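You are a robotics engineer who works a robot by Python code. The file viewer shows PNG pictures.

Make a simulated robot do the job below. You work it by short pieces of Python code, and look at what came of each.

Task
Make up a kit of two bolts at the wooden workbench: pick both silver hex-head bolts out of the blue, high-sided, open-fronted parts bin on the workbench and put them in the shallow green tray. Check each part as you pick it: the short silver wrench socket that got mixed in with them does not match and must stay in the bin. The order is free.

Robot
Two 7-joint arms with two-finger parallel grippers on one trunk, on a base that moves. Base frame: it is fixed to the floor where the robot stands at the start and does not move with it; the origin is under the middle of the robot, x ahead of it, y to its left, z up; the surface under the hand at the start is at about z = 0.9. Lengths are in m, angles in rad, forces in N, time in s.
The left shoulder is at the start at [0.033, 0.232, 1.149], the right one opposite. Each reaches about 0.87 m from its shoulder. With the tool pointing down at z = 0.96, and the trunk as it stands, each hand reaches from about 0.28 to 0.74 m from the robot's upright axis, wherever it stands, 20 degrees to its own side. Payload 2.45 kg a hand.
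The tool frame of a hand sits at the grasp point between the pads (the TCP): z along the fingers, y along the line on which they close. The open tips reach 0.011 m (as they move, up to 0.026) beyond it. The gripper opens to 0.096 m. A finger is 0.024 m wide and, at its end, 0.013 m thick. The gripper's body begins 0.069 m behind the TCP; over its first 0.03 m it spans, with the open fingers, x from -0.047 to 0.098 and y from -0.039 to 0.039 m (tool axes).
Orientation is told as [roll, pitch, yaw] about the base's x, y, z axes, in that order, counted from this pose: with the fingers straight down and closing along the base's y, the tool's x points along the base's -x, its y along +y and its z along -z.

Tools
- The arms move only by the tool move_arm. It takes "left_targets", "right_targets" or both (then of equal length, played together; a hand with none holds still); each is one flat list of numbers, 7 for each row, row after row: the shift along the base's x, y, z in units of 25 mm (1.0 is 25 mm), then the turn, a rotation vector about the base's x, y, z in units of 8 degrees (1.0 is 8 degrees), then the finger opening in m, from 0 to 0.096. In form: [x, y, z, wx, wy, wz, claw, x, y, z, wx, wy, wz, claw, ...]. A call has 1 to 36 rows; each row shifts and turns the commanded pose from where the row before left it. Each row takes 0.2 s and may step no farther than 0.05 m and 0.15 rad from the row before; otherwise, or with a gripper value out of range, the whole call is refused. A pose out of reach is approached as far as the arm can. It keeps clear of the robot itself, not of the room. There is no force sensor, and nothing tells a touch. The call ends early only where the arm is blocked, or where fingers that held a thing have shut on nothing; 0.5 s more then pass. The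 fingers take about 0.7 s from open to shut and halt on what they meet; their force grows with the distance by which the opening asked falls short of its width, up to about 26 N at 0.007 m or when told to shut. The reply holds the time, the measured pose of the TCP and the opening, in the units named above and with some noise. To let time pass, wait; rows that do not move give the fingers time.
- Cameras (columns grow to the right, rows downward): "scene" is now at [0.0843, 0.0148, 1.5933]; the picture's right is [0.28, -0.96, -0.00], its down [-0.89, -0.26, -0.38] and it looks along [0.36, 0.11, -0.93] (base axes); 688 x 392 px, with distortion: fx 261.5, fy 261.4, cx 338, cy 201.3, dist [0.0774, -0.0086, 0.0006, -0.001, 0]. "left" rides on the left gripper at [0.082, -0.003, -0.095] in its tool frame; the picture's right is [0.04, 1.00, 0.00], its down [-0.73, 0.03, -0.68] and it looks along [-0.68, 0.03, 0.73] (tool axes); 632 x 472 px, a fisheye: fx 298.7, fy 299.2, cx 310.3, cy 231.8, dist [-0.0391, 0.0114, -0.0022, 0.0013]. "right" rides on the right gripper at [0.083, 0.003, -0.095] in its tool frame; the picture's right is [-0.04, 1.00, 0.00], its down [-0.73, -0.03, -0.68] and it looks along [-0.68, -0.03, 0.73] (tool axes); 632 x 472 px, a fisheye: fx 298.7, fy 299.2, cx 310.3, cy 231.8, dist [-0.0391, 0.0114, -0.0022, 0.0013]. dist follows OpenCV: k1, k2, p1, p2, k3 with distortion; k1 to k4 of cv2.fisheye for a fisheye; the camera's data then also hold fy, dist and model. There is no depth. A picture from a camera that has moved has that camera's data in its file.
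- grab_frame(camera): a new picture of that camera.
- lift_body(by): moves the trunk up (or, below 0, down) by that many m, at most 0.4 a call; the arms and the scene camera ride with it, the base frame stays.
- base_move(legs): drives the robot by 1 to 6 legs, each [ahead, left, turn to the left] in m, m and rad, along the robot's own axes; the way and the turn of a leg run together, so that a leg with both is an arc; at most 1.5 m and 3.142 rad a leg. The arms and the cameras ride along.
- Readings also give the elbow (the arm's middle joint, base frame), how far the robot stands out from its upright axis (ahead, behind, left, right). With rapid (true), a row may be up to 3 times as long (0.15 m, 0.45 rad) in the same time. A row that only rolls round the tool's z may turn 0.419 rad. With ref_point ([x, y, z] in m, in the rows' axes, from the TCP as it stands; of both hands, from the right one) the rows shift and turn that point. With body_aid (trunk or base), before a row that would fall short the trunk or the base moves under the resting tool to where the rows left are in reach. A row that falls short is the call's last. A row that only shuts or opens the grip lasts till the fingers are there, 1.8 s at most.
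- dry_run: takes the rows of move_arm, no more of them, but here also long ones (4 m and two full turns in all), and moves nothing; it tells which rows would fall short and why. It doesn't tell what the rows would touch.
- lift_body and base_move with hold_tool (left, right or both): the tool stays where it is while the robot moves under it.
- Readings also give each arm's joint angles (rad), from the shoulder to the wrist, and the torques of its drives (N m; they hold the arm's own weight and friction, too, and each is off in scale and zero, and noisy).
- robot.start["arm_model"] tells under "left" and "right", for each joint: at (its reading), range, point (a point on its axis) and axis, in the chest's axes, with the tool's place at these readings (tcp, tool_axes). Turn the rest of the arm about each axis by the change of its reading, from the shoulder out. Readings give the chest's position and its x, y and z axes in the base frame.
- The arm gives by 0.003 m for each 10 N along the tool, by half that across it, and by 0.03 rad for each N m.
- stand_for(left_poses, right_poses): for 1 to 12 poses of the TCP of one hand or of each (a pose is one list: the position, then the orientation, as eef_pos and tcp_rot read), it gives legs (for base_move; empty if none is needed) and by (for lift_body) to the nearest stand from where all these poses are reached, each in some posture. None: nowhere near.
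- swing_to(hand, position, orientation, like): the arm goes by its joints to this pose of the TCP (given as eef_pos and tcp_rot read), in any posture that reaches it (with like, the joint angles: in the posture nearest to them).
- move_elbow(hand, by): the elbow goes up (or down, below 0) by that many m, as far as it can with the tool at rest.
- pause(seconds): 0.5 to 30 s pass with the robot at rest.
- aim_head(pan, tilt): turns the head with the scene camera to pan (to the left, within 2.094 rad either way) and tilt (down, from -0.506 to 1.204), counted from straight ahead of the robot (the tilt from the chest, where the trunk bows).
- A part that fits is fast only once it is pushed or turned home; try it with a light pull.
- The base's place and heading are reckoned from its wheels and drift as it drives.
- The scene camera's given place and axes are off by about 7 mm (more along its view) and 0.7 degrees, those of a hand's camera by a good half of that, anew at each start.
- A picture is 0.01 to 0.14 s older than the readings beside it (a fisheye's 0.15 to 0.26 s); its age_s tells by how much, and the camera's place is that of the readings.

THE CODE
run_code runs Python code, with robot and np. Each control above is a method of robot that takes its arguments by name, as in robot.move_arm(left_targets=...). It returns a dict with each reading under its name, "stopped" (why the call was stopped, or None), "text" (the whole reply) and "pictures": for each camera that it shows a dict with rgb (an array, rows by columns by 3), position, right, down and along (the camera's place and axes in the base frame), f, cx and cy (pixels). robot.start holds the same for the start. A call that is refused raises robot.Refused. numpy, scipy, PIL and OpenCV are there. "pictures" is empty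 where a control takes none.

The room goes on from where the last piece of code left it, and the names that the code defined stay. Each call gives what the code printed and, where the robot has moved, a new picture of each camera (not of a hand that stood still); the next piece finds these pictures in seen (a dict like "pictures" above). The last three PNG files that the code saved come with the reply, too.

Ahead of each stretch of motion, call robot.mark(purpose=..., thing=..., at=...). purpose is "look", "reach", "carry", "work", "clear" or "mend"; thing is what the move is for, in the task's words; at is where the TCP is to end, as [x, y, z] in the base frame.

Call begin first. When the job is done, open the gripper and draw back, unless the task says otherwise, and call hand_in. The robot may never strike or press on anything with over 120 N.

Request:
begin()

```text
The code runs in /workdir/runs/start0.
t: 0.0
left_eef_pos: [0.4415, 0.0974, 1.2107]
left_tcp_rot: [0.001, 0.0, -0.001]
left_finger_gap: 0.0959
left_joint angles: [2.007, 0.464, -1.264, 1.6, -1.19, 2.011, -1.866]
left_joint torques: [17.19, 0.15, 8.02, -1.33, -0.03, 0.1, 0.1]
left_elbow: [0.3271, 0.3593, 1.2748]
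right_eef_pos: [0.5048, -0.332, 1.1252]
right_tcp_rot: [0.004, 0.002, -0.002]
right_finger_gap: 0.096
right_joint angles: [1.796, 0.918, -1.255, 1.564, -1.468, 2.012, -2.456]
right_joint torques: [17.27, -1.42, 7.04, -0.45, 0.04, 0.14, 0.09]
right_elbow: [0.2619, -0.4893, 1.1971]
trunk travel left (down, up): [-0.318, 0.249]
robot x, y, heading: [-0.0004, 0.0007, 0.003]
stands out: [0.559, 0.276, 0.433, 0.564]
chest position: [0.0178, -0.0016, 1.1506]
chest axes: [[0.9978, 0.0001, -0.0663], [0.0, 1.0, 0.0013], [0.0663, -0.0013, 0.9978]]
head pan, tilt: [0.284, 1.182]
at 0 s; pictures: scene, right, left
```

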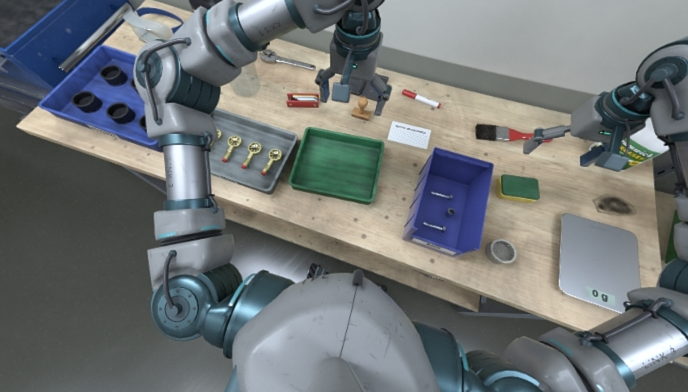

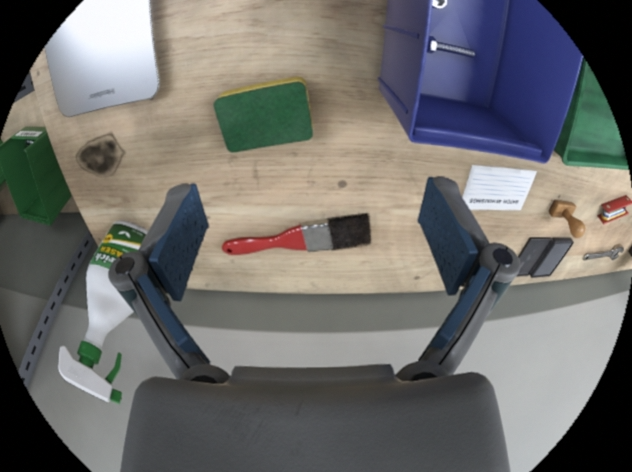

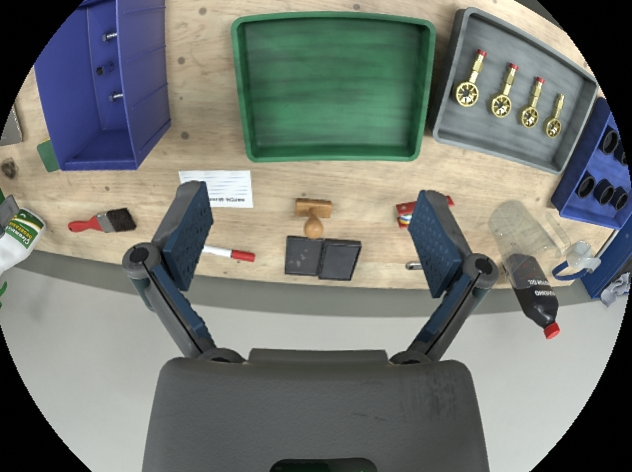

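```python
import cv2, json
from PIL import Image
S=robot.start
print(S.keys())
for k,v in S['pictures'].items():
    print(k,{a:b for a,b in v.items() if a!='rgb'})
print(S['arm_model'])
def crop(p,box,scale,name):
    im=Image.fromarray(p['rgb']).crop(box)
    im=im.resize((im.width*scale,im.height*scale),Image.BICUBIC); im.save(name)
P0=S['pictures']
crop(P0['scene'],(380,130,530,280),6,'a.png')
crop(P0['right'],(360,0,632,190),4,'b.png')
crop(P0['left'],(20,0,200,190),5,'c.png')
```

```text
dict_keys(['stopped', 'text', 't', 'left_eef_pos', 'left_tcp_rot', 'left_finger_gap', 'left_joint angles', 'left_joint torques', 'left_elbow', 'right_eef_pos', 'right_tcp_rot', 'right_finger_gap', 'right_joint angles', 'right_joint torques', 'right_elbow', 'trunk travel left (down, up)', 'robot x, y, heading', 'stands out', 'chest position', 'chest axes', 'head pan, tilt', 'pictures', 'arm_model'])
scene {'position': array([0.0843, 0.0148, 1.5933]), 'right': array([ 0.2802, -0.9599, -0.0025]), 'down': array([-0.8898, -0.2587, -0.376 ]), 'along': array([ 0.3603,  0.1076, -0.9266]), 'f': 261.5, 'cx': 338.0, 'cy': 201.3, 'fy': 261.4, 'dist': array([ 0.0774, -0.0086,  0.0006, -0.001 ,  0.    ]), 'model': 'radial', 'age_s': 0.119}
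right {'position': array([ 0.4223, -0.3281,  1.2218]), 'right': array([ 4.090e-02,  9.991e-01, -5.000e-04]), 'down': array([ 0.7339, -0.0297,  0.6786]), 'along': array([ 0.678 , -0.0282, -0.7345]), 'f': 298.7, 'cx': 310.3, 'cy': 231.8, 'fy': 299.2, 'dist': array([-0.0391,  0.0114, -0.0022,  0.0013]), 'model': 'fisheye', 'age_s': 0.155}
left {'position': array([0.3599, 0.0924, 1.3063]), 'right': array([-4.200e-02,  9.992e-01,  6.000e-04]), 'down': array([0.735 , 0.0305, 0.6775]), 'along': array([ 0.6769,  0.0289, -0.7355]), 'f': 298.7, 'cx': 310.3, 'cy': 231.8, 'fy': 299.2, 'dist': array([-0.0391,  0.0114, -0.0022,  0.0013]), 'model': 'fisheye', 'age_s': 0.247}
{'left': {'at': [2.00678, 0.46408, -1.26432, 1.60047, -1.18979, 2.0101, -1.86576], 'range': [[-1.15192, 2.96706], [-0.40143, 2.56563], [-2.56563, 2.56563], [0.03491, 2.51327], [-2.86234, 2.86234], [-2.00713, 2.00713], [-3.00197, 3.00197]], 'point': [[0.0149, 0.1629, 0.0008], [0.0149, 0.2339, 0.0007], [0.0982, 0.28, 0.0399], [0.3004, 0.3617, 0.1452], [0.3489, 0.2869, 0.2023], [0.3991, 0.1006, 0.298], [0.403, 0.1005, 0.2431]], 'axis': [[-0.0001, -1.0, 0.0013], [-0.4263, 0.0012, 0.9046], [-0.809, -0.448, -0.3806], [0.5285, -0.2709, -0.8045], [-0.2333, 0.8649, -0.4445], [0.9543, 0.2915, 0.0664], [-0.0701, 0.0019, 0.9975]], 'slides': [False, False, False, False, False, False, False], 'tcp': [0.4136, 0.1002, 0.0919], 'tool_axes': [[-0.9975, -0.0009, -0.0701], [-0.0007, 1.0, -0.002], [0.0701, -0.0019, -0.9975]]}, 'right': {'at': [1.79577, 0.91804, -1.25507, 1.56451, -1.46695, 2.01254, -2.45498], 'range': [[-1.15192, 2.96706], [-0.40143, 2.56563], [-2.56563, 2.56563], [0.03491, 2.51327], [-2.86234, 2.86234], [-2.00713, 2.00713], [-3.00197, 3.00197]], 'point': [[0.0149, -0.1599, 0.0012], [0.0149, -0.2309, 0.0013], [0.0758,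 -0.3127, 0.0156], [0.2381, -0.4859, 0.0635], [0.3237, -0.4521, 0.1157], [0.4677, -0.3287, 0.2178], [0.4715, -0.3288, 0.1629]], 'axis': [[-0.0001, -1.0, 0.0013], [0.2273, -0.0013, -0.9738], [0.5914, -0.7943, 0.1391], [-0.4563, -0.1874, 0.8699], [0.6685, 0.573, 0.4741], [-0.6314, 0.7742, -0.0453], [0.0695, -0.0017, -0.9976]], 'slides': [False, False, False, False, False, False, False], 'tcp': [0.4821, -0.329, 0.0117], 'tool_axes': [[-0.9976, 0.0013, -0.0695], [0.0014, 1.0, -0.0016], [0.0695, -0.0017, -0.9976]]}}
at 0 s; pictures: a.png, b.png, c.png
```

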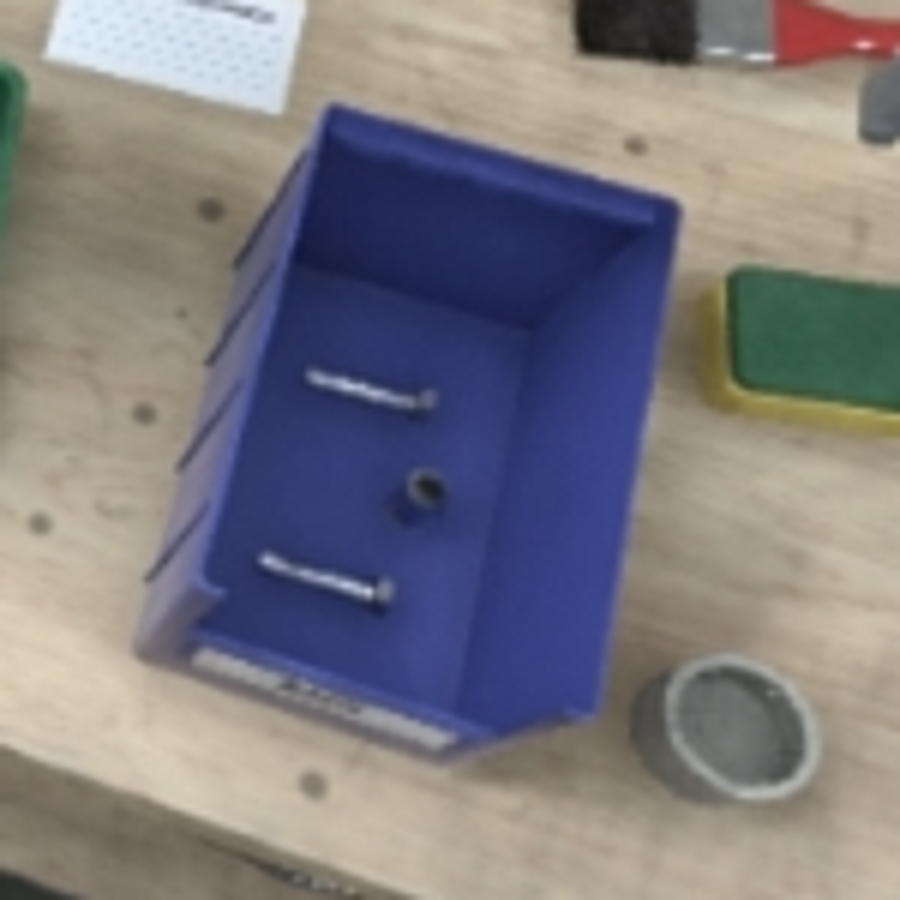

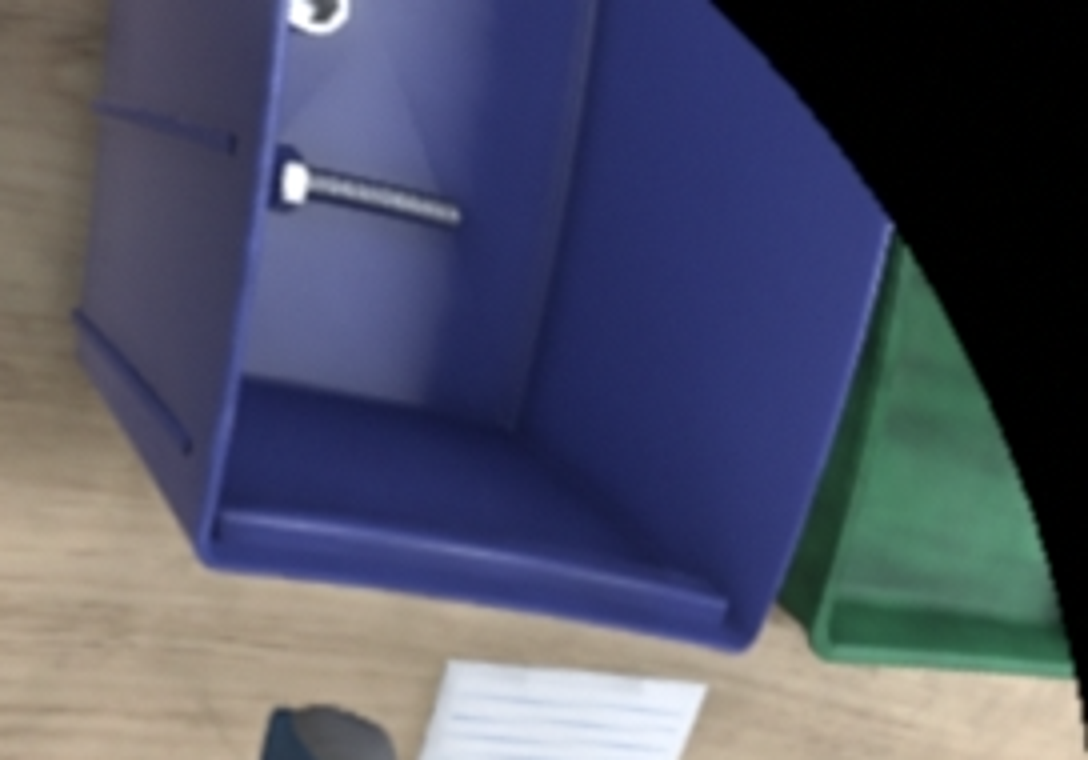

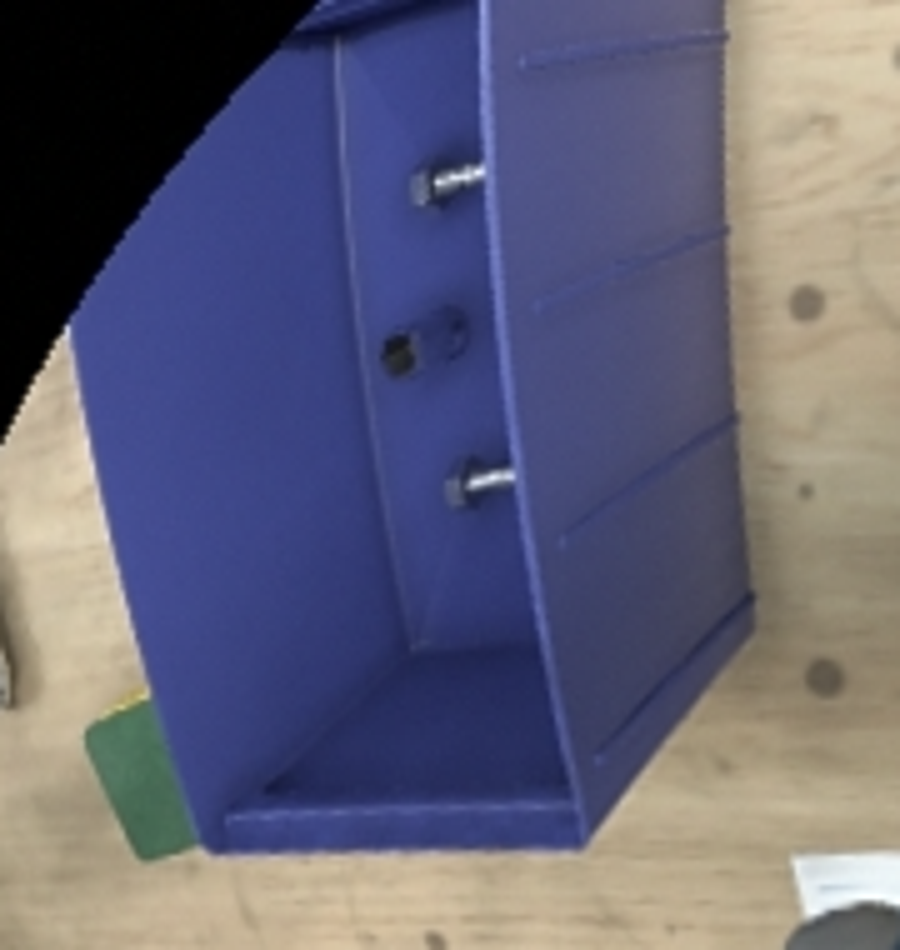

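```python
def K(p): return np.array([[p['f'],0,p['cx']],[0,p['fy'],p['cy']],[0,0,1.]])
def Rm(p): return np.array([p['right'],p['down'],p['along']]).T
def ray(p,uv):
    a=np.array(uv,float).reshape(1,1,2)
    if p['model']=='fisheye': n=cv2.fisheye.undistortPoints(a,K(p),np.array(p['dist'],float))
    else: n=cv2.undistortPoints(a,K(p),np.array(p['dist'],float))
    d=Rm(p)@np.array([*n.ravel(),1.]); return np.array(p['position'],float),d/np.linalg.norm(d)
def onz(p,uv,z):
    o,d=ray(p,uv); return o+d*(z-o[2])/d[2]
def proj(p,X):
    X=np.atleast_2d(np.array(X,float)); c=(X-p['position'])@Rm(p)
    if p['model']=='fisheye': u,_=cv2.fisheye.projectPoints(c.reshape(-1,1,3),np.zeros(3),np.zeros(3),K(p),np.array(p['dist'],float))
    else: u,_=cv2.projectPoints(c.reshape(-1,1,3),np.zeros(3),np.zeros(3),K(p),np.array(p['dist'],float))
    return u.reshape(-1,2)
def tri(obs):
    A=np.zeros((3,3));b=np.zeros(3);rs=[]
    for p,uv in obs:
        o,d=ray(p,uv);M=np.eye(3)-np.outer(d,d);A+=M;b+=M@o;rs.append((o,M))
    X=np.linalg.solve(A,b); return X,[round(float(np.linalg.norm(M@(X-o))),4) for o,M in rs]
np.set_printoptions(precision=4,suppress=True)
s=lambda u,v:(P0['scene'],(380+(u+.5)/6-.5,130+(v+.5)/6-.5))
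r=lambda u,v:(P0['right'],(360+(u+.5)/4-.5,(v+.5)/4-.5))
l=lambda u,v:(P0['left'],(20+(u+.5)/5-.5,(v+.5)/5-.5))
pts={'back-left top':[s(331,104),r(750,648),l(585,850)],
'back-right top':[s(681,203),r(203,565),l(208,850)],
'front-right top':[s(597,716),l(72,322)],
'front-left top':[s(200,580),r(893,225)],
'floor back right':[s(530,330),l(415,650)],
'floor back left':[s(294,262),r(515,430)],
'far bolt head':[s(427,402),r(293,183),l(458,487)],
'far bolt tip':[s(308,376),r(460,215)],
'near bolt head':[s(384,592),l(422,187)],
'socket top':[s(427,488),r(318,5),l(400,355)]}
for k,o in pts.items(): print(k,*tri(o))
for k,o in {'near tip':s(262,559),'near head':s(384,592),'far tip':s(308,376),'far head':s(427,402)}.items():
    print(k,onz(*o,0.91))
crop(P0['scene'],(270,110,410,220),6,'a.png')
crop(P0['left'],(210,0,460,180),4,'b.png')
```

```text
back-left top [ 0.5205 -0.1118  1.0262] [0.0045, 0.0019, 0.0027]
back-right top [ 0.5138 -0.2565  1.0212] [0.0045, 0.0026, 0.0022]
front-right top [ 0.3296 -0.2793  0.9753] [0.0292, 0.0292]
front-left top [ 0.3619 -0.092   0.9911] [0.054, 0.054]
floor back right [ 0.5068 -0.2486  0.9069] [0.0023, 0.0023]
floor back left [ 0.5055 -0.1307  0.9247] [0.0053, 0.0053]
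far bolt head [ 0.45   -0.2044  0.9179] [0.0024, 0.0001, 0.0024]
far bolt tip [ 0.4504 -0.1502  0.9113] [0.0009, 0.0009]
near bolt head [ 0.352  -0.1971  0.9208] [0.0024, 0.0024]
socket top [ 0.4006 -0.2057  0.9322] [0.0028, 0.0008, 0.003]
near tip [ 0.3543 -0.145   0.91  ]
near head [ 0.3542 -0.1987  0.91  ]
far tip [ 0.4501 -0.1509  0.91  ]
far head [ 0.452  -0.2052  0.91  ]
at 0 s; pictures: a.png, b.png
```

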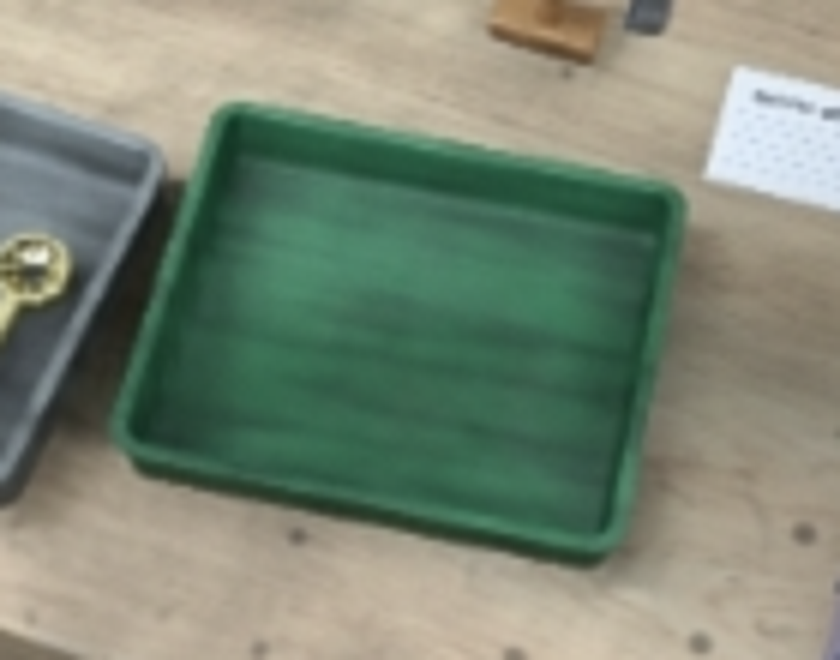

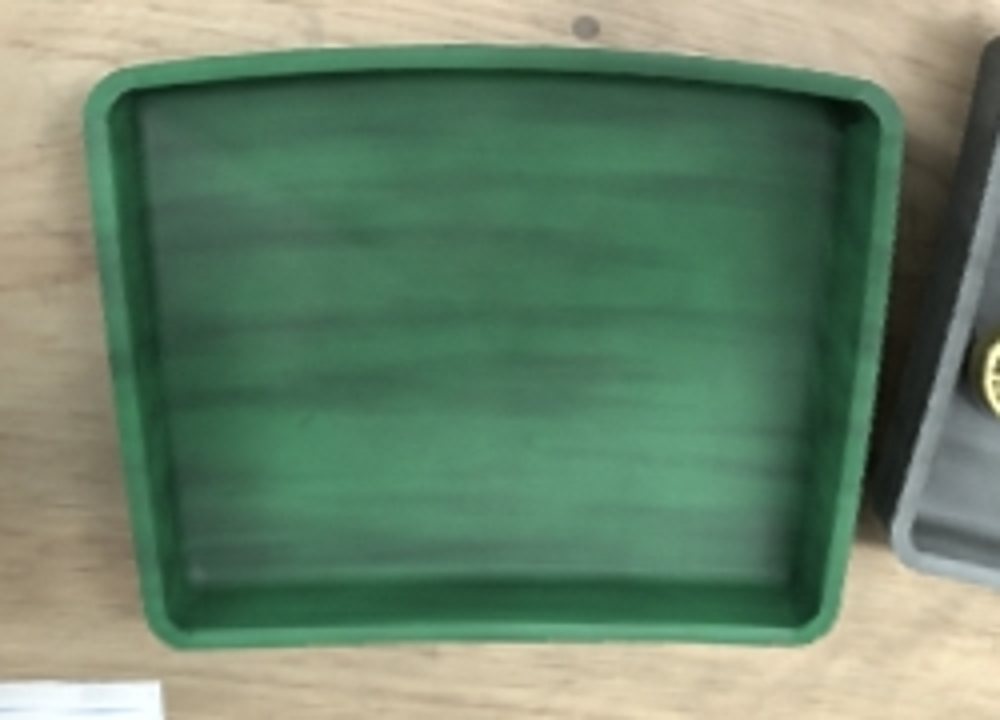

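```python
from scipy.spatial.transform import Rotation as Rot
R0=np.diag([-1.,1,-1])
def Rtool(rpy): return Rot.from_euler('xyz',rpy).as_matrix()@R0
def tool_on_x(p,pos,rpy,uv,x):
    o,d=ray(p,uv);R=Rtool(rpy);o=R.T@(o-pos);d=R.T@d
    return o+d*(x-o[0])/d[0]
for n,uv in {'kn L':(141,255),'kn L out':(123,260),'kn R':(483,267),'kn R out':(499,272),'tip L in':(205,182),'tip L out':(180,186),'tip R in':(421,191),'tip R out':(443,195),'padbase L':(162,250),'padbase R':(462,260),'base L':(215,360),'base R':(415,365)}.items():
    print(n,tool_on_x(P0['left'],np.array(S['left_eef_pos']),S['left_tcp_rot'],uv,0.012))
s2=lambda u,v:(P0['scene'],(270+(u+.5)/6-.5,110+(v+.5)/6-.5))
l2=lambda u,v:(P0['left'],(210+(u+.5)/4-.5,(v+.5)/4-.5))
for k,o in {'far left':[s2(222,103),l2(828,638)],'far right':[s2(684,190),l2(155,642)],'near right':[s2(620,548),l2(93,80)],'near left':[s2(113,448),l2(895,92)],'floor far right':[s2(652,240),l2(197,575)],'knot':[s2(297,536),l2(586,27)],'knot2':[s(210,209),l(824,678)],'knot3':[s(144,412),l(806,302)]}.items(): print(k,*tri(o))
print('rim')
for z in (1.02,1.025):
  for k,o in {'sBL':s(331,104),'sBR':s(681,203),'sFR':s(597,716),'sFL':s(200,580),'lBL':l(585,850),'lBR':l(208,850),'l mid L':l(485,5),'l R':l(72,322),'rBL':r(750,648),'rBR':r(203,565),'r L':r(893,225),'r R':r(283,5)}.items(): print(z,k,onz(*o,z))
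crop(P0['scene'],(280,0,420,130),7,'a.png')
crop(P0['scene'],(510,30,688,190),6,'b.png')
```

```text
kn L [ 0.012  -0.0606 -0.0346]
kn L out [ 0.012  -0.0673 -0.0375]
kn R [ 0.012   0.0601 -0.0357]
kn R out [ 0.012   0.0667 -0.0383]
tip L in [ 0.012  -0.0483  0.01  ]
tip L out [ 0.012  -0.0595  0.0071]
tip R in [0.012  0.0475 0.0092]
tip R out [0.012  0.0583 0.0075]
padbase L [ 0.012  -0.053  -0.0316]
padbase R [ 0.012   0.0519 -0.0322]
base L [ 0.012  -0.0258 -0.0683]
base R [ 0.012   0.0249 -0.0692]
far left [0.5463 0.2517 0.9412] [0.0021, 0.0021]
far right [0.5641 0.0141 0.9364] [0.0016, 0.0016]
near right [0.3661 0.0013 0.9378] [0.0008, 0.0008]
near left [0.3494 0.2383 0.9401] [0.0019, 0.0019]
floor far right [0.557  0.0236 0.8975] [0.0008, 0.0008]
knot [0.3453 0.1495 0.9014] [0.0003, 0.0003]
knot2 [ 0.5362 -0.0939  0.8997] [0.0025, 0.0025]
knot3 [ 0.4157 -0.0832  0.9018] [0.0016, 0.0016]
rim
1.02 sBL [ 0.5197 -0.1134  1.02  ]
1.02 sBR [ 0.5093 -0.2548  1.02  ]
1.02 sFR [ 0.2859 -0.2418  1.02  ]
1.02 sFL [ 0.2961 -0.0985  1.02  ]
1.02 lBL [ 0.5272 -0.117   1.02  ]
1.02 lBR [ 0.5164 -0.2612  1.02  ]
1.02 l mid L [ 0.3182 -0.1029  1.02  ]
1.02 l R [ 0.3536 -0.2529  1.02  ]
1.02 rBL [ 0.5255 -0.1029  1.02  ]
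1.02 rBR [ 0.5173 -0.2556  1.02  ]
1.02 r L [ 0.4121 -0.0926  1.02  ]
1.02 r R [ 0.4079 -0.2495  1.02  ]
1.025 sBL [ 0.5159 -0.1123  1.025 ]
1.025 sBR [ 0.5056 -0.2525  1.025 ]
1.025 sFR [ 0.2842 -0.2396  1.025 ]
1.025 sFL [ 0.2942 -0.0975  1.025 ]
1.025 lBL [ 0.5243 -0.1134  1.025 ]
1.025 lBR [ 0.5137 -0.255   1.025 ]
1.025 l mid L [ 0.3189 -0.0995  1.025 ]
1.025 l R [ 0.3537 -0.2469  1.025 ]
1.025 rBL [ 0.523  -0.1084  1.025 ]
1.025 rBR [ 0.515  -0.2574  1.025 ]
1.025 r L [ 0.4124 -0.0985  1.025 ]
1.025 r R [ 0.4083 -0.2515  1.025 ]
at 0 s; pictures: a.png, b.png
```

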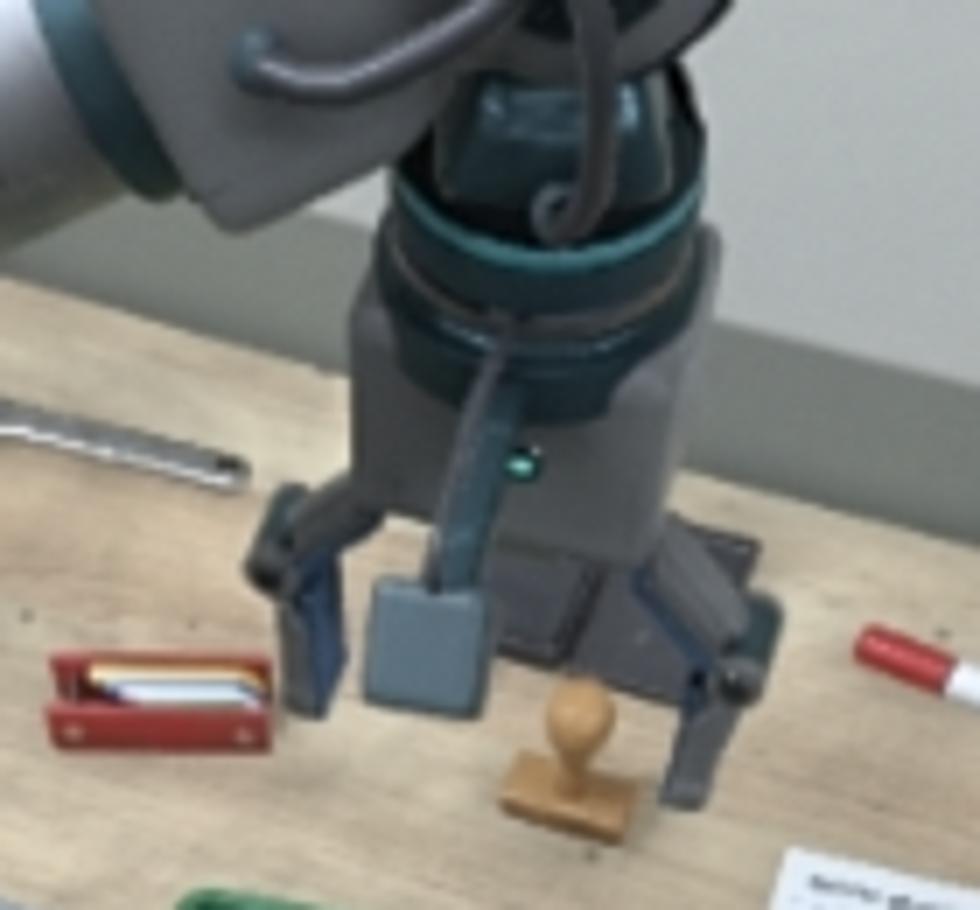

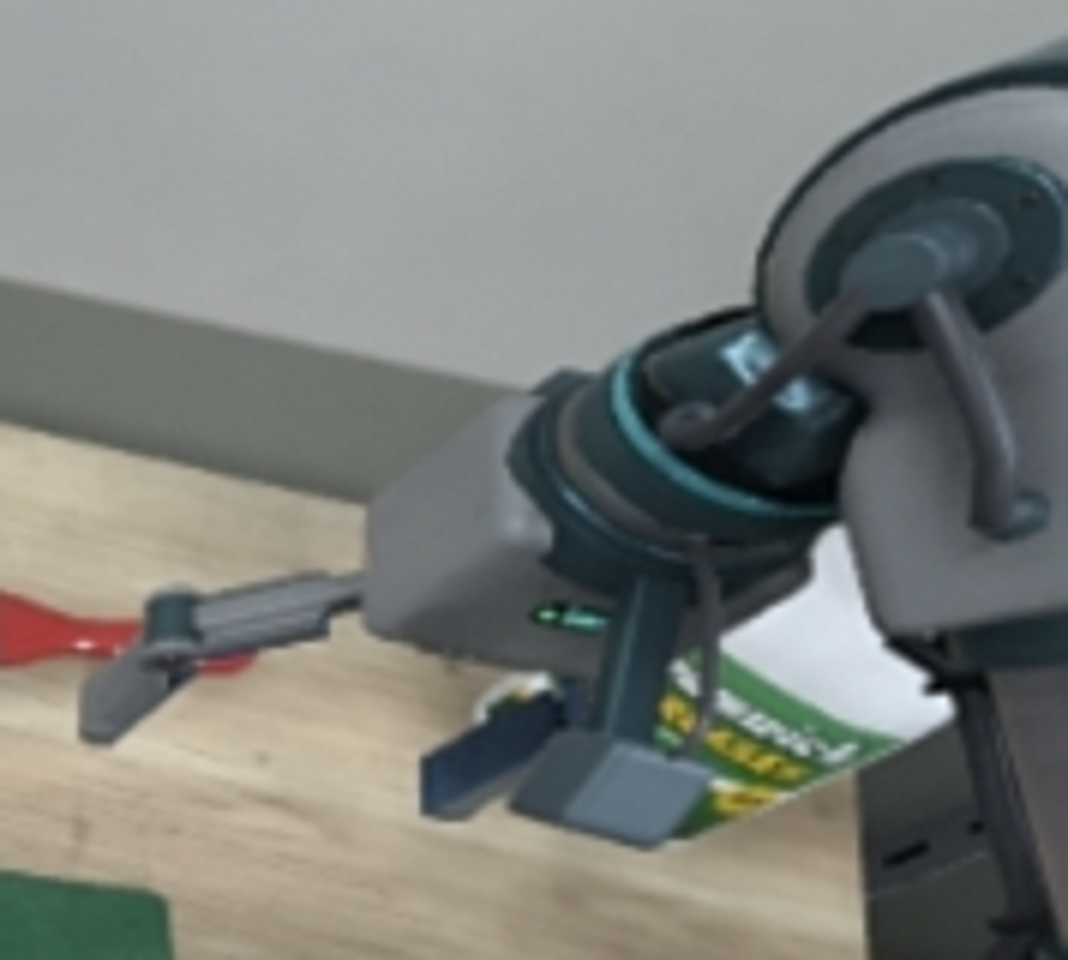

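```python
from scipy.spatial.transform import Slerp
def G(yaw,lean): # lean>0: raises the camera side
    return Rot.from_euler('z',yaw,degrees=True)*Rot.from_euler('y',lean,degrees=True)
def rows_from(p0,r0,poses):
    out=[]
    for p,r_,g in poses:
        out+= list((np.array(p)-p0)/0.025)+list((r_*r0.inv()).as_rotvec()/np.radians(8))+[g]
        p0,r0=np.array(p),r_
    return [float(x) for x in out]
g=G(90,10); print(g.as_matrix()@R0)
pL=np.array(S['left_eef_pos']);rL=Rot.from_euler('xyz',S['left_tcp_rot'])
pR=np.array(S['right_eef_pos']);rR=Rot.from_euler('xyz',S['right_tcp_rot'])
way=[(0.354,-0.18,1.08),(0.354,-0.18,0.93),(0.354,-0.18,1.08),(0.42,0.06,1.06),(0.42,0.11,0.93),(0.43,0.06,1.06),(0.45,-0.183,1.08),(0.45,-0.183,0.93),(0.45,-0.183,1.08),(0.48,0.06,1.06),(0.49,0.11,0.93)]
print(robot.dry_run(left_targets=rows_from(pL,rL,[(w,g,0.03) for w in way]))['text'])
print(robot.dry_run(right_targets=rows_from(pR,rR,[(w,G(-90,10),0.03) for w in way]))['text'])
```

```text
[[-0.     -1.     -0.    ]
 [-0.9848  0.     -0.1736]
 [ 0.1736 -0.     -0.9848]]
every row is in reach
right hand would fall short: row 4, 5, 6, 10, 11 (row 4: the arm would meet the other arm; short by 0.033 m and 0.0 rad; another posture of the arm reaches the last pose; with body_aid the robot looks for a place from which the rows are in reach)
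at 0 s; pictures: scene
```

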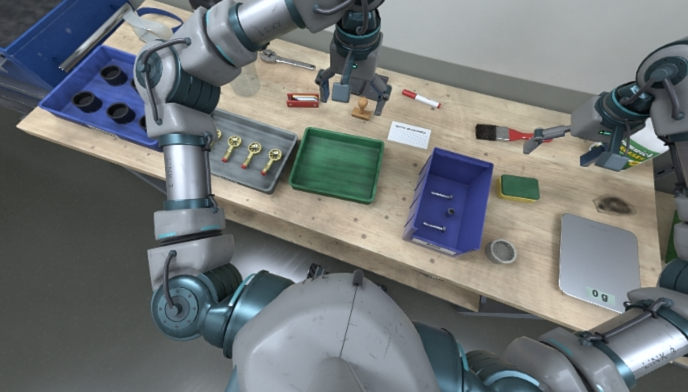

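```python
from math import comb
cur={'p':pL.copy(),'r':rL,'g':0.096}
def bez(ctrl,n=400):
    c=np.array(ctrl,float);m=len(c)-1;t=np.linspace(0,1,n)[:,None]
    return sum(comb(m,i)*t**i*(1-t)**(m-i)*c[i] for i in range(m+1))
def ease(t,a=0.3):
    v=1/(1-a)
    return np.where(t<a,v*t*t/(2*a),np.where(t>1-a,1-v*(1-t)**2/(2*a),v*(t-a/2)))
def plan(path,n,r1=None,g1=None,rwin=(0,1),gwin=(0,1)):
    path=np.array(path);L=np.r_[0,np.cumsum(np.linalg.norm(np.diff(path,axis=0),axis=1))]
    u=ease(np.arange(1,n+1)/n)
    r1=cur['r'] if r1 is None else r1; g1=cur['g'] if g1 is None else g1
    sl=Slerp([0,1],Rot.concatenate([cur['r'],r1]))
    w=lambda x,win: float(np.clip((x-win[0])/(win[1]-win[0]),0,1))
    return [(np.array([np.interp(x*L[-1],L,path[:,k]) for k in range(3)]),sl(w(x,rwin)),cur['g']+(g1-cur['g'])*w(x,gwin)) for x in u]
def go(poses):
    global last
    last=robot.move_arm(left_targets=rows_from(cur['p'],cur['r'],poses))
    cur.update(p=np.array(poses[-1][0]),r=poses[-1][1],g=poses[-1][2])
    print(last['text']); print('cmd',cur['p'],cur['r'].as_euler('xyz'))
    return last
T=np.array([0.354,-0.176,1.06])
poses=plan(bez([cur['p'],(0.38,-0.06,1.18),(0.354,-0.176,1.15),T]),16,G(88,8),0.028)
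a=np.array(rows_from(cur['p'],cur['r'],poses)).reshape(-1,7)
print(np.linalg.norm(a[:,:3],axis=1).max()*.025,np.linalg.norm(a[:,3:6],axis=1).max()*np.radians(8))
d=robot.dry_run(left_targets=a.ravel().tolist())['text'];print(d)
if d.startswith('every row'):
    robot.mark(purpose='reach',thing='near silver hex-head bolt in the blue parts bin',at=[0.354,-0.176,0.932])
    A1=go(poses)
```

```text
0.03113020919608597 0.1376779446917359
every row is in reach
t: 4.4
left_eef_pos: [0.3527, -0.1755, 1.0615]
left_tcp_rot: [-0.002, 0.139, 1.536]
left_finger_gap: 0.0275
left_joint angles: [2.194, -0.096, -1.761, 1.593, -1.005, 1.204, -0.035]
left_joint torques: [15.28, 6.24, 8.41, -3.03, 0.01, -0.09, 0.08]
left_elbow: [0.3209, 0.1683, 1.3244]
right_eef_pos: [0.5044, -0.332, 1.1254]
right_tcp_rot: [0.004, 0.002, -0.002]
right_finger_gap: 0.096
right_joint angles: [1.798, 0.915, -1.255, 1.564, -1.464, 2.016, -2.45]
right_joint torques: [17.94, -1.06, 7.64, -0.01, 0.0, 0.08, -0.05]
right_elbow: [0.2607, -0.4873, 1.1979]
left joints allow a turn about the tool's z of: [2.967, -3.665]
trunk travel left (down, up): [-0.318, 0.249]
robot x, y, heading: [-0.0004, 0.0007, 0.003]
stands out: [0.559, 0.276, 0.29, 0.565]
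chest position: [0.0172, -0.0043, 1.1495]
chest axes: [[0.9978, 0.0002, -0.0665], [0.0, 1.0, 0.0029], [0.0665, -0.0029, 0.9978]]
head pan, tilt: [0.284, 1.182]
cmd [ 0.354 -0.176  1.06 ] [0.     0.1396 1.5359]
at 4 s; pictures: scene, left
```

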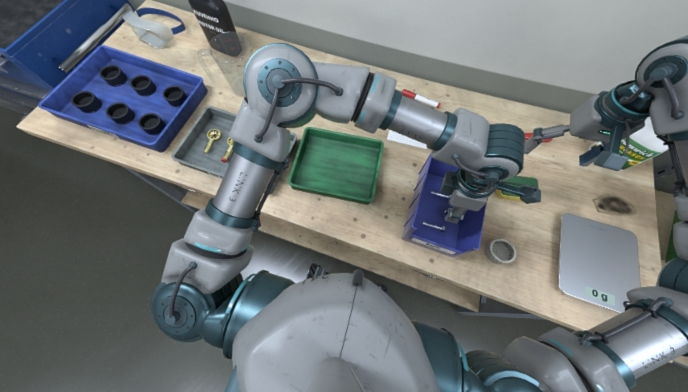

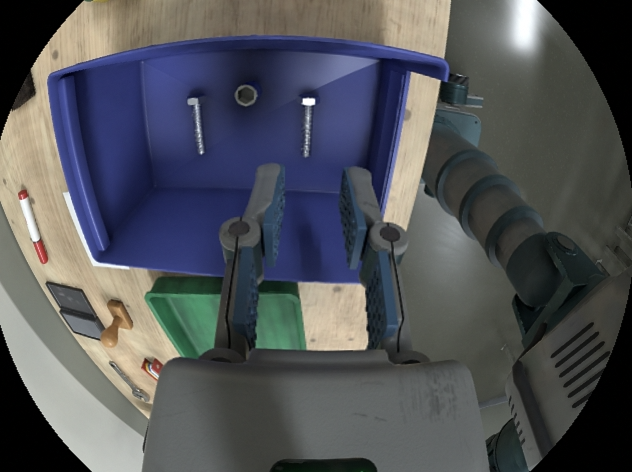

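```python
P1=dict(seen); P1['right']=robot.grab_frame(camera='right')['pictures']['right']
crop(P1['left'],(170,60,340,190),6,'a.png')
crop(P1['scene'],(410,110,560,260),6,'b.png')
crop(P1['left'],(30,20,470,300),3,'c.png')
print({a:b for a,b in P1['left'].items() if a!='rgb'})
```

```text
{'position': array([ 0.3551, -0.245 ,  1.1673]), 'right': array([-1.    , -0.0069,  0.0029]), 'down': array([-0.0039,  0.8213,  0.5706]), 'along': array([-0.0062,  0.5706, -0.8213]), 'f': 298.7, 'cx': 310.3, 'cy': 231.8, 'fy': 299.2, 'dist': array([-0.0391,  0.0114, -0.0022,  0.0013]), 'model': 'fisheye', 'age_s': 0.249}
at 4 s; pictures: a.png, b.png, c.png
```

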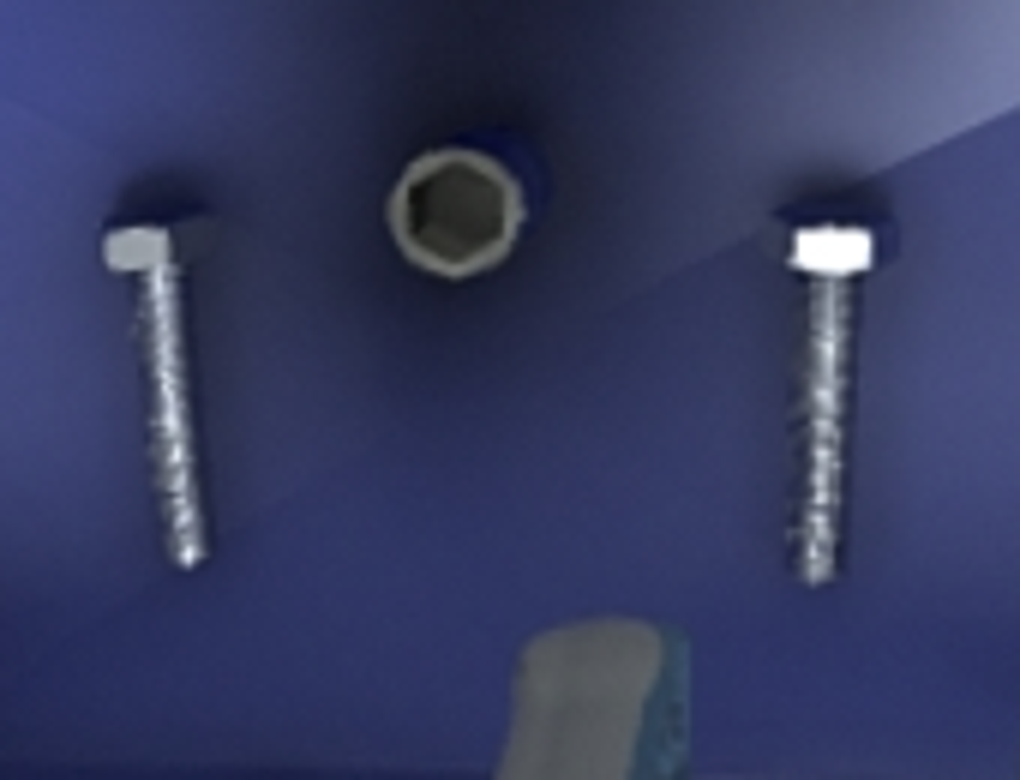

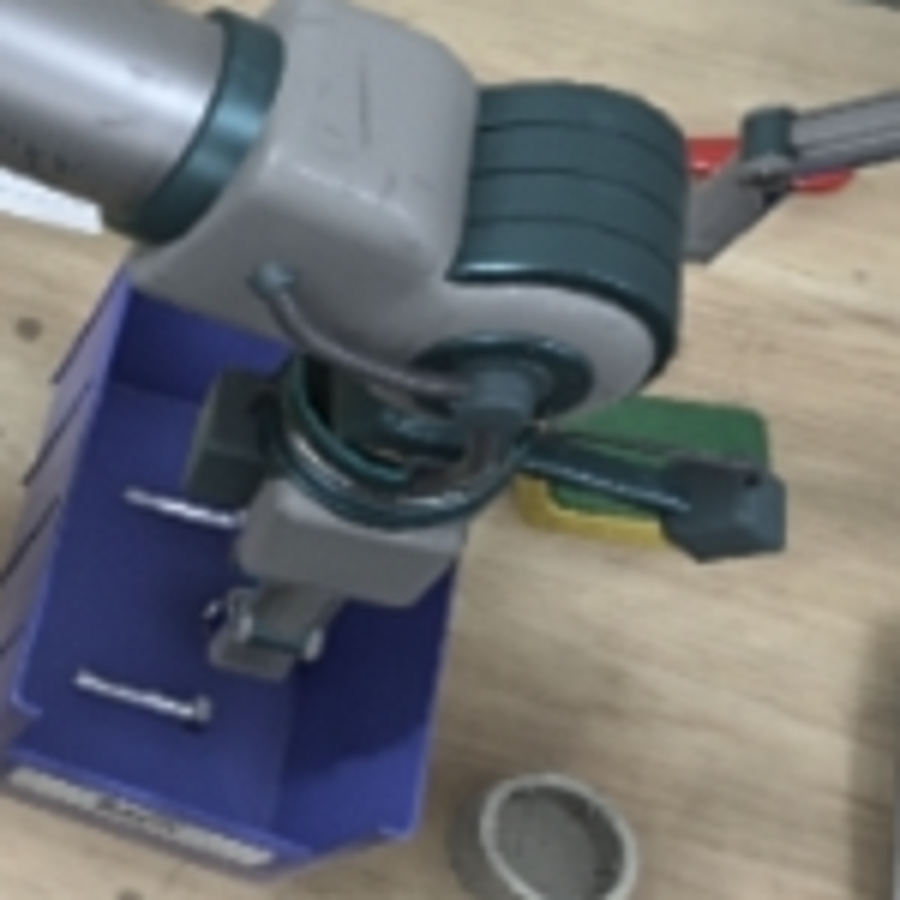

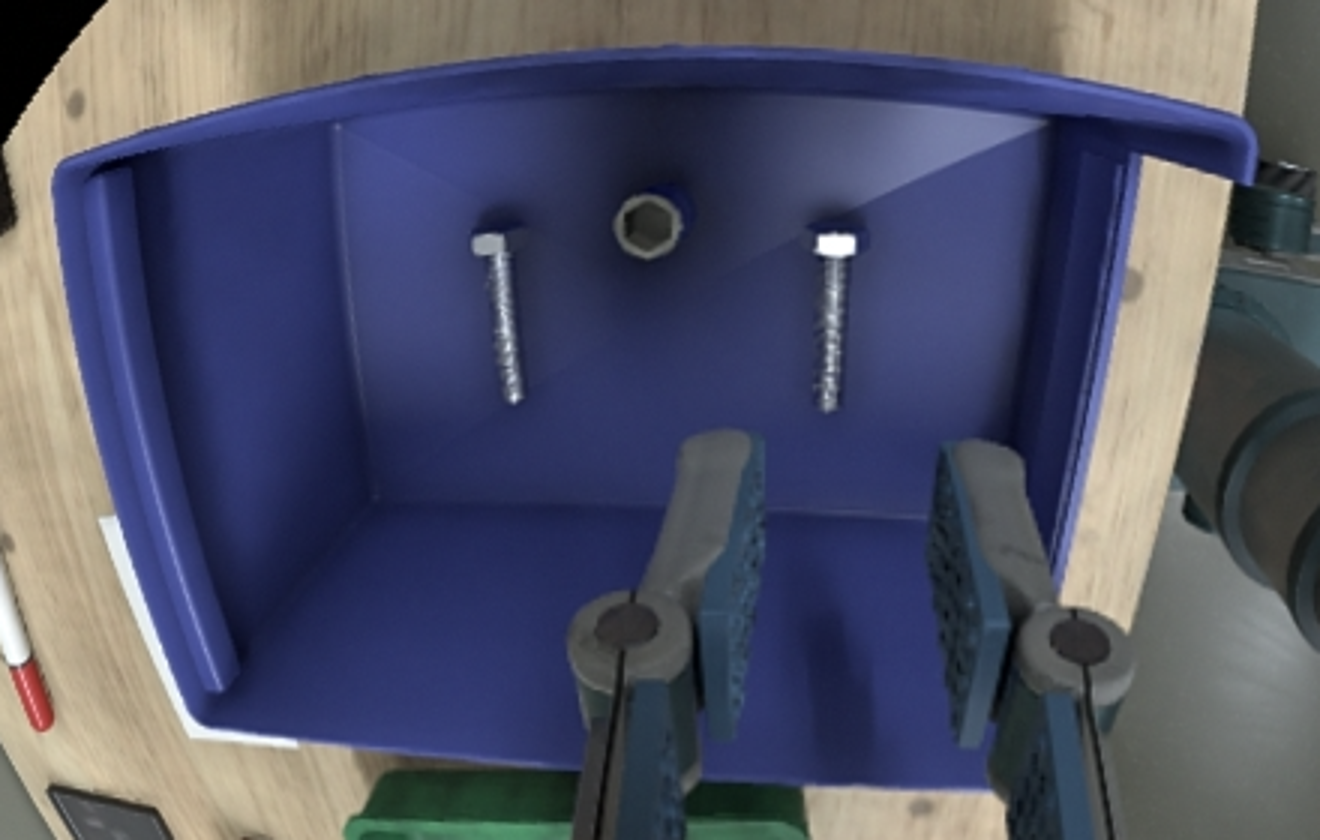

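```python
from scipy.optimize import least_squares
a1=lambda u,v:(P1['left'],(170+(u+.5)/6-.5,60+(v+.5)/6-.5))
c1=lambda u,v:(P1['left'],(30+(u+.5)/3-.5,20+(v+.5)/3-.5))
for P in (P0,P1):
    for k in P: P[k]['name']=k
pts={'back-left top':[s(331,104),r(750,648),l(585,850),c1(197,724)],
'back-right top':[s(681,203),r(203,565),l(208,850),c1(57,165)],
'front-right top':[s(599,718),c1(1252,122)],
'floor back right':[s(530,330),l(415,650),c1(337,125)],
'floor back left':[r(515,430),c1(375,500)],
'floor front right':[l(337,38),c1(1052,120)],
'far bolt head':[s(427,402),r(293,183),l(455,487),a1(137,247)],
'far bolt tip':[s(308,376),r(460,215),a1(190,568)],
'near bolt head':[s(384,592),l(420,187),a1(832,249)],
'near bolt tip':[s(262,559),a1(815,585)],
'socket top':[s(427,488),r(318,5),l(400,355),a1(455,212)],
'knotA':[s(636,146),(P0['right'],(342,184)),c1(75,103)],
'knotB':[s(313,785),c1(1131,285)],
'knot':[s2(297,536),l2(586,27)],'knot2':[s(210,209),l(824,678)],'knot3':[s(144,412),l(806,302)],
'tfl':[s2(222,103),l2(828,638)],'tfr':[s2(684,190),l2(155,642)],'tnr':[s2(620,548),l2(93,80)],'tnl':[s2(113,448),l2(895,92)],'tfloor':[s2(652,240),l2(197,575)]}
def corr(p,e):
    q=dict(p);R=Rm(p);q['position']=p['position']+R@e[:3];R2=R@Rot.from_rotvec(e[3:]).as_matrix()
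    q['right'],q['down'],q['along']=R2.T;return q
names=['scene','left','right']
def BA(pts,fixed=[]):
    keys=list(pts);x0=np.r_[np.zeros(18),np.concatenate([tri(pts[k])[0] for k in keys])]
    sig=np.r_[[.005,.005,.008],[.009]*3,[.003]*3,[.005]*3,[.003]*3,[.005]*3]
    def f(x):
        E={n:x[6*i:6*i+6] for i,n in enumerate(names)};res=[x[:18]/sig]
        for i,k in enumerate(keys):
            for p,uv in pts[k]: res.append((proj(corr(p,E[p['name']]),x[18+3*i:21+3*i])[0]-uv)/0.6)
        for (p,uv),X,sg in fixed: res.append((proj(corr(p,E[p['name']]),X)[0]-uv)/sg)
        return np.concatenate(res)
    o=least_squares(f,x0,loss='soft_l1',x_scale=0.01);C=np.sqrt(np.diag(np.linalg.inv(o.jac.T@o.jac)))
    print('rms',np.sqrt(np.mean(o.fun**2)));print(o.x[:18].reshape(3,6))
    for i,k in enumerate(keys): print(k,o.x[18+3*i:21+3*i],C[18+3*i:21+3*i])
    return {n:o.x[6*i:6*i+6] for i,n in enumerate(names)}
E=BA(pts)
L1=corr(P1['left'],E['left'])
for k,o in {'R rim out':c1(840,47),'R rim in':c1(840,58),'R rim out far':c1(300,90),'L rim':c1(840,787),'L rim far':c1(400,752),'lip':c1(130,172),'lip2':c1(238,672)}.items(): print(k,onz(L1,o[1],1.025))
for cam in (P1['left'],L1):
  for n,o in {'tipL':c1(764,436),'tipR':c1(942,443),'knL':c1(627,625),'knR':c1(1081,637)}.items(): print(n,tool_on_x(cam,np.array(A1['left_eef_pos']),A1['left_tcp_rot'],o[1],0.012))
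```

```text
rms 0.5117459606936916
[[-0.0031 -0.0022 -0.0117  0.002   0.005  -0.0083]
 [-0.0009  0.0029  0.0003 -0.0008  0.0006 -0.0002]
 [-0.001  -0.0001  0.0059 -0.0057  0.0015  0.0031]]
back-left top [ 0.5261 -0.114   1.0261] [0.0009 0.0009 0.0032]
back-right top [ 0.5184 -0.2594  1.024 ] [0.0012 0.0012 0.0033]
front-right top [ 0.289  -0.2456  1.027 ] [0.002  0.0015 0.0037]
floor back right [ 0.5121 -0.2525  0.907 ] [0.0014 0.0012 0.0042]
floor back left [ 0.5202 -0.1194  0.9086] [0.0021 0.002  0.005 ]
floor front right [ 0.2959 -0.2392  0.9083] [0.0019 0.0015 0.0041]
far bolt head [ 0.4554 -0.2071  0.9212] [0.0011 0.001  0.0038]
far bolt tip [ 0.4566 -0.1536  0.9144] [0.0012 0.0012 0.0041]
near bolt head [ 0.3564 -0.2007  0.9222] [0.0014 0.0012 0.0038]
near bolt tip [ 0.3588 -0.1477  0.9152] [0.0014 0.0014 0.0042]
socket top [ 0.4059 -0.2091  0.9336] [0.0011 0.0011 0.0037]
knotA [ 0.6426 -0.2962  0.898 ] [0.0042 0.0016 0.0056]
knotB [ 0.2659 -0.1895  0.9033] [0.0021 0.0016 0.0045]
knot [0.3479 0.1492 0.9038] [0.0017 0.0022 0.0072]
knot2 [ 0.5389 -0.0937  0.9069] [0.0031 0.0026 0.0071]
knot3 [ 0.4192 -0.0839  0.9064] [0.0015 0.0021 0.006 ]
tfl [0.5507 0.2539 0.9419] [0.0075 0.0066 0.0143]
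tfr [0.5607 0.0155 0.9519] [0.0049 0.0019 0.0089]
tnr [0.3685 0.0021 0.943 ] [0.0014 0.0016 0.006 ]
tnl [0.3522 0.2404 0.9396] [0.0019 0.0036 0.0073]
tfloor [0.5536 0.0248 0.9137] [0.0049 0.0019 0.01  ]
R rim out [ 0.3559 -0.2509  1.025 ]
R rim in [ 0.3558 -0.2491  1.025 ]
R rim out far [ 0.4488 -0.2562  1.025 ]
L rim [ 0.3549 -0.1014  1.025 ]
L rim far [ 0.4607 -0.1081  1.025 ]
lip [ 0.4939 -0.2515  1.025 ]
lip2 [ 0.5023 -0.1311  1.025 ]
tipL [ 0.012  -0.0145  0.0281]
tipR [0.012  0.0138 0.0281]
knL [ 0.012  -0.0279 -0.0171]
knR [ 0.012   0.0272 -0.0167]
tipL [ 0.012  -0.0149  0.0221]
tipR [0.012  0.0124 0.0221]
knL [ 0.012  -0.0278 -0.0215]
knR [ 0.012   0.0254 -0.0211]
at 4 s; pictures: none, as the robot has not moved
```

```python
crop(P0['left'],(110,165,510,305),4,'a.png')
crop(P1['left'],(210,150,420,285),7,'b.png')
Image.fromarray(P1['right']['rgb']).resize((1264,944)).save('c.png')
```

```text
at 4 s; pictures: a.png, b.png, c.png
```

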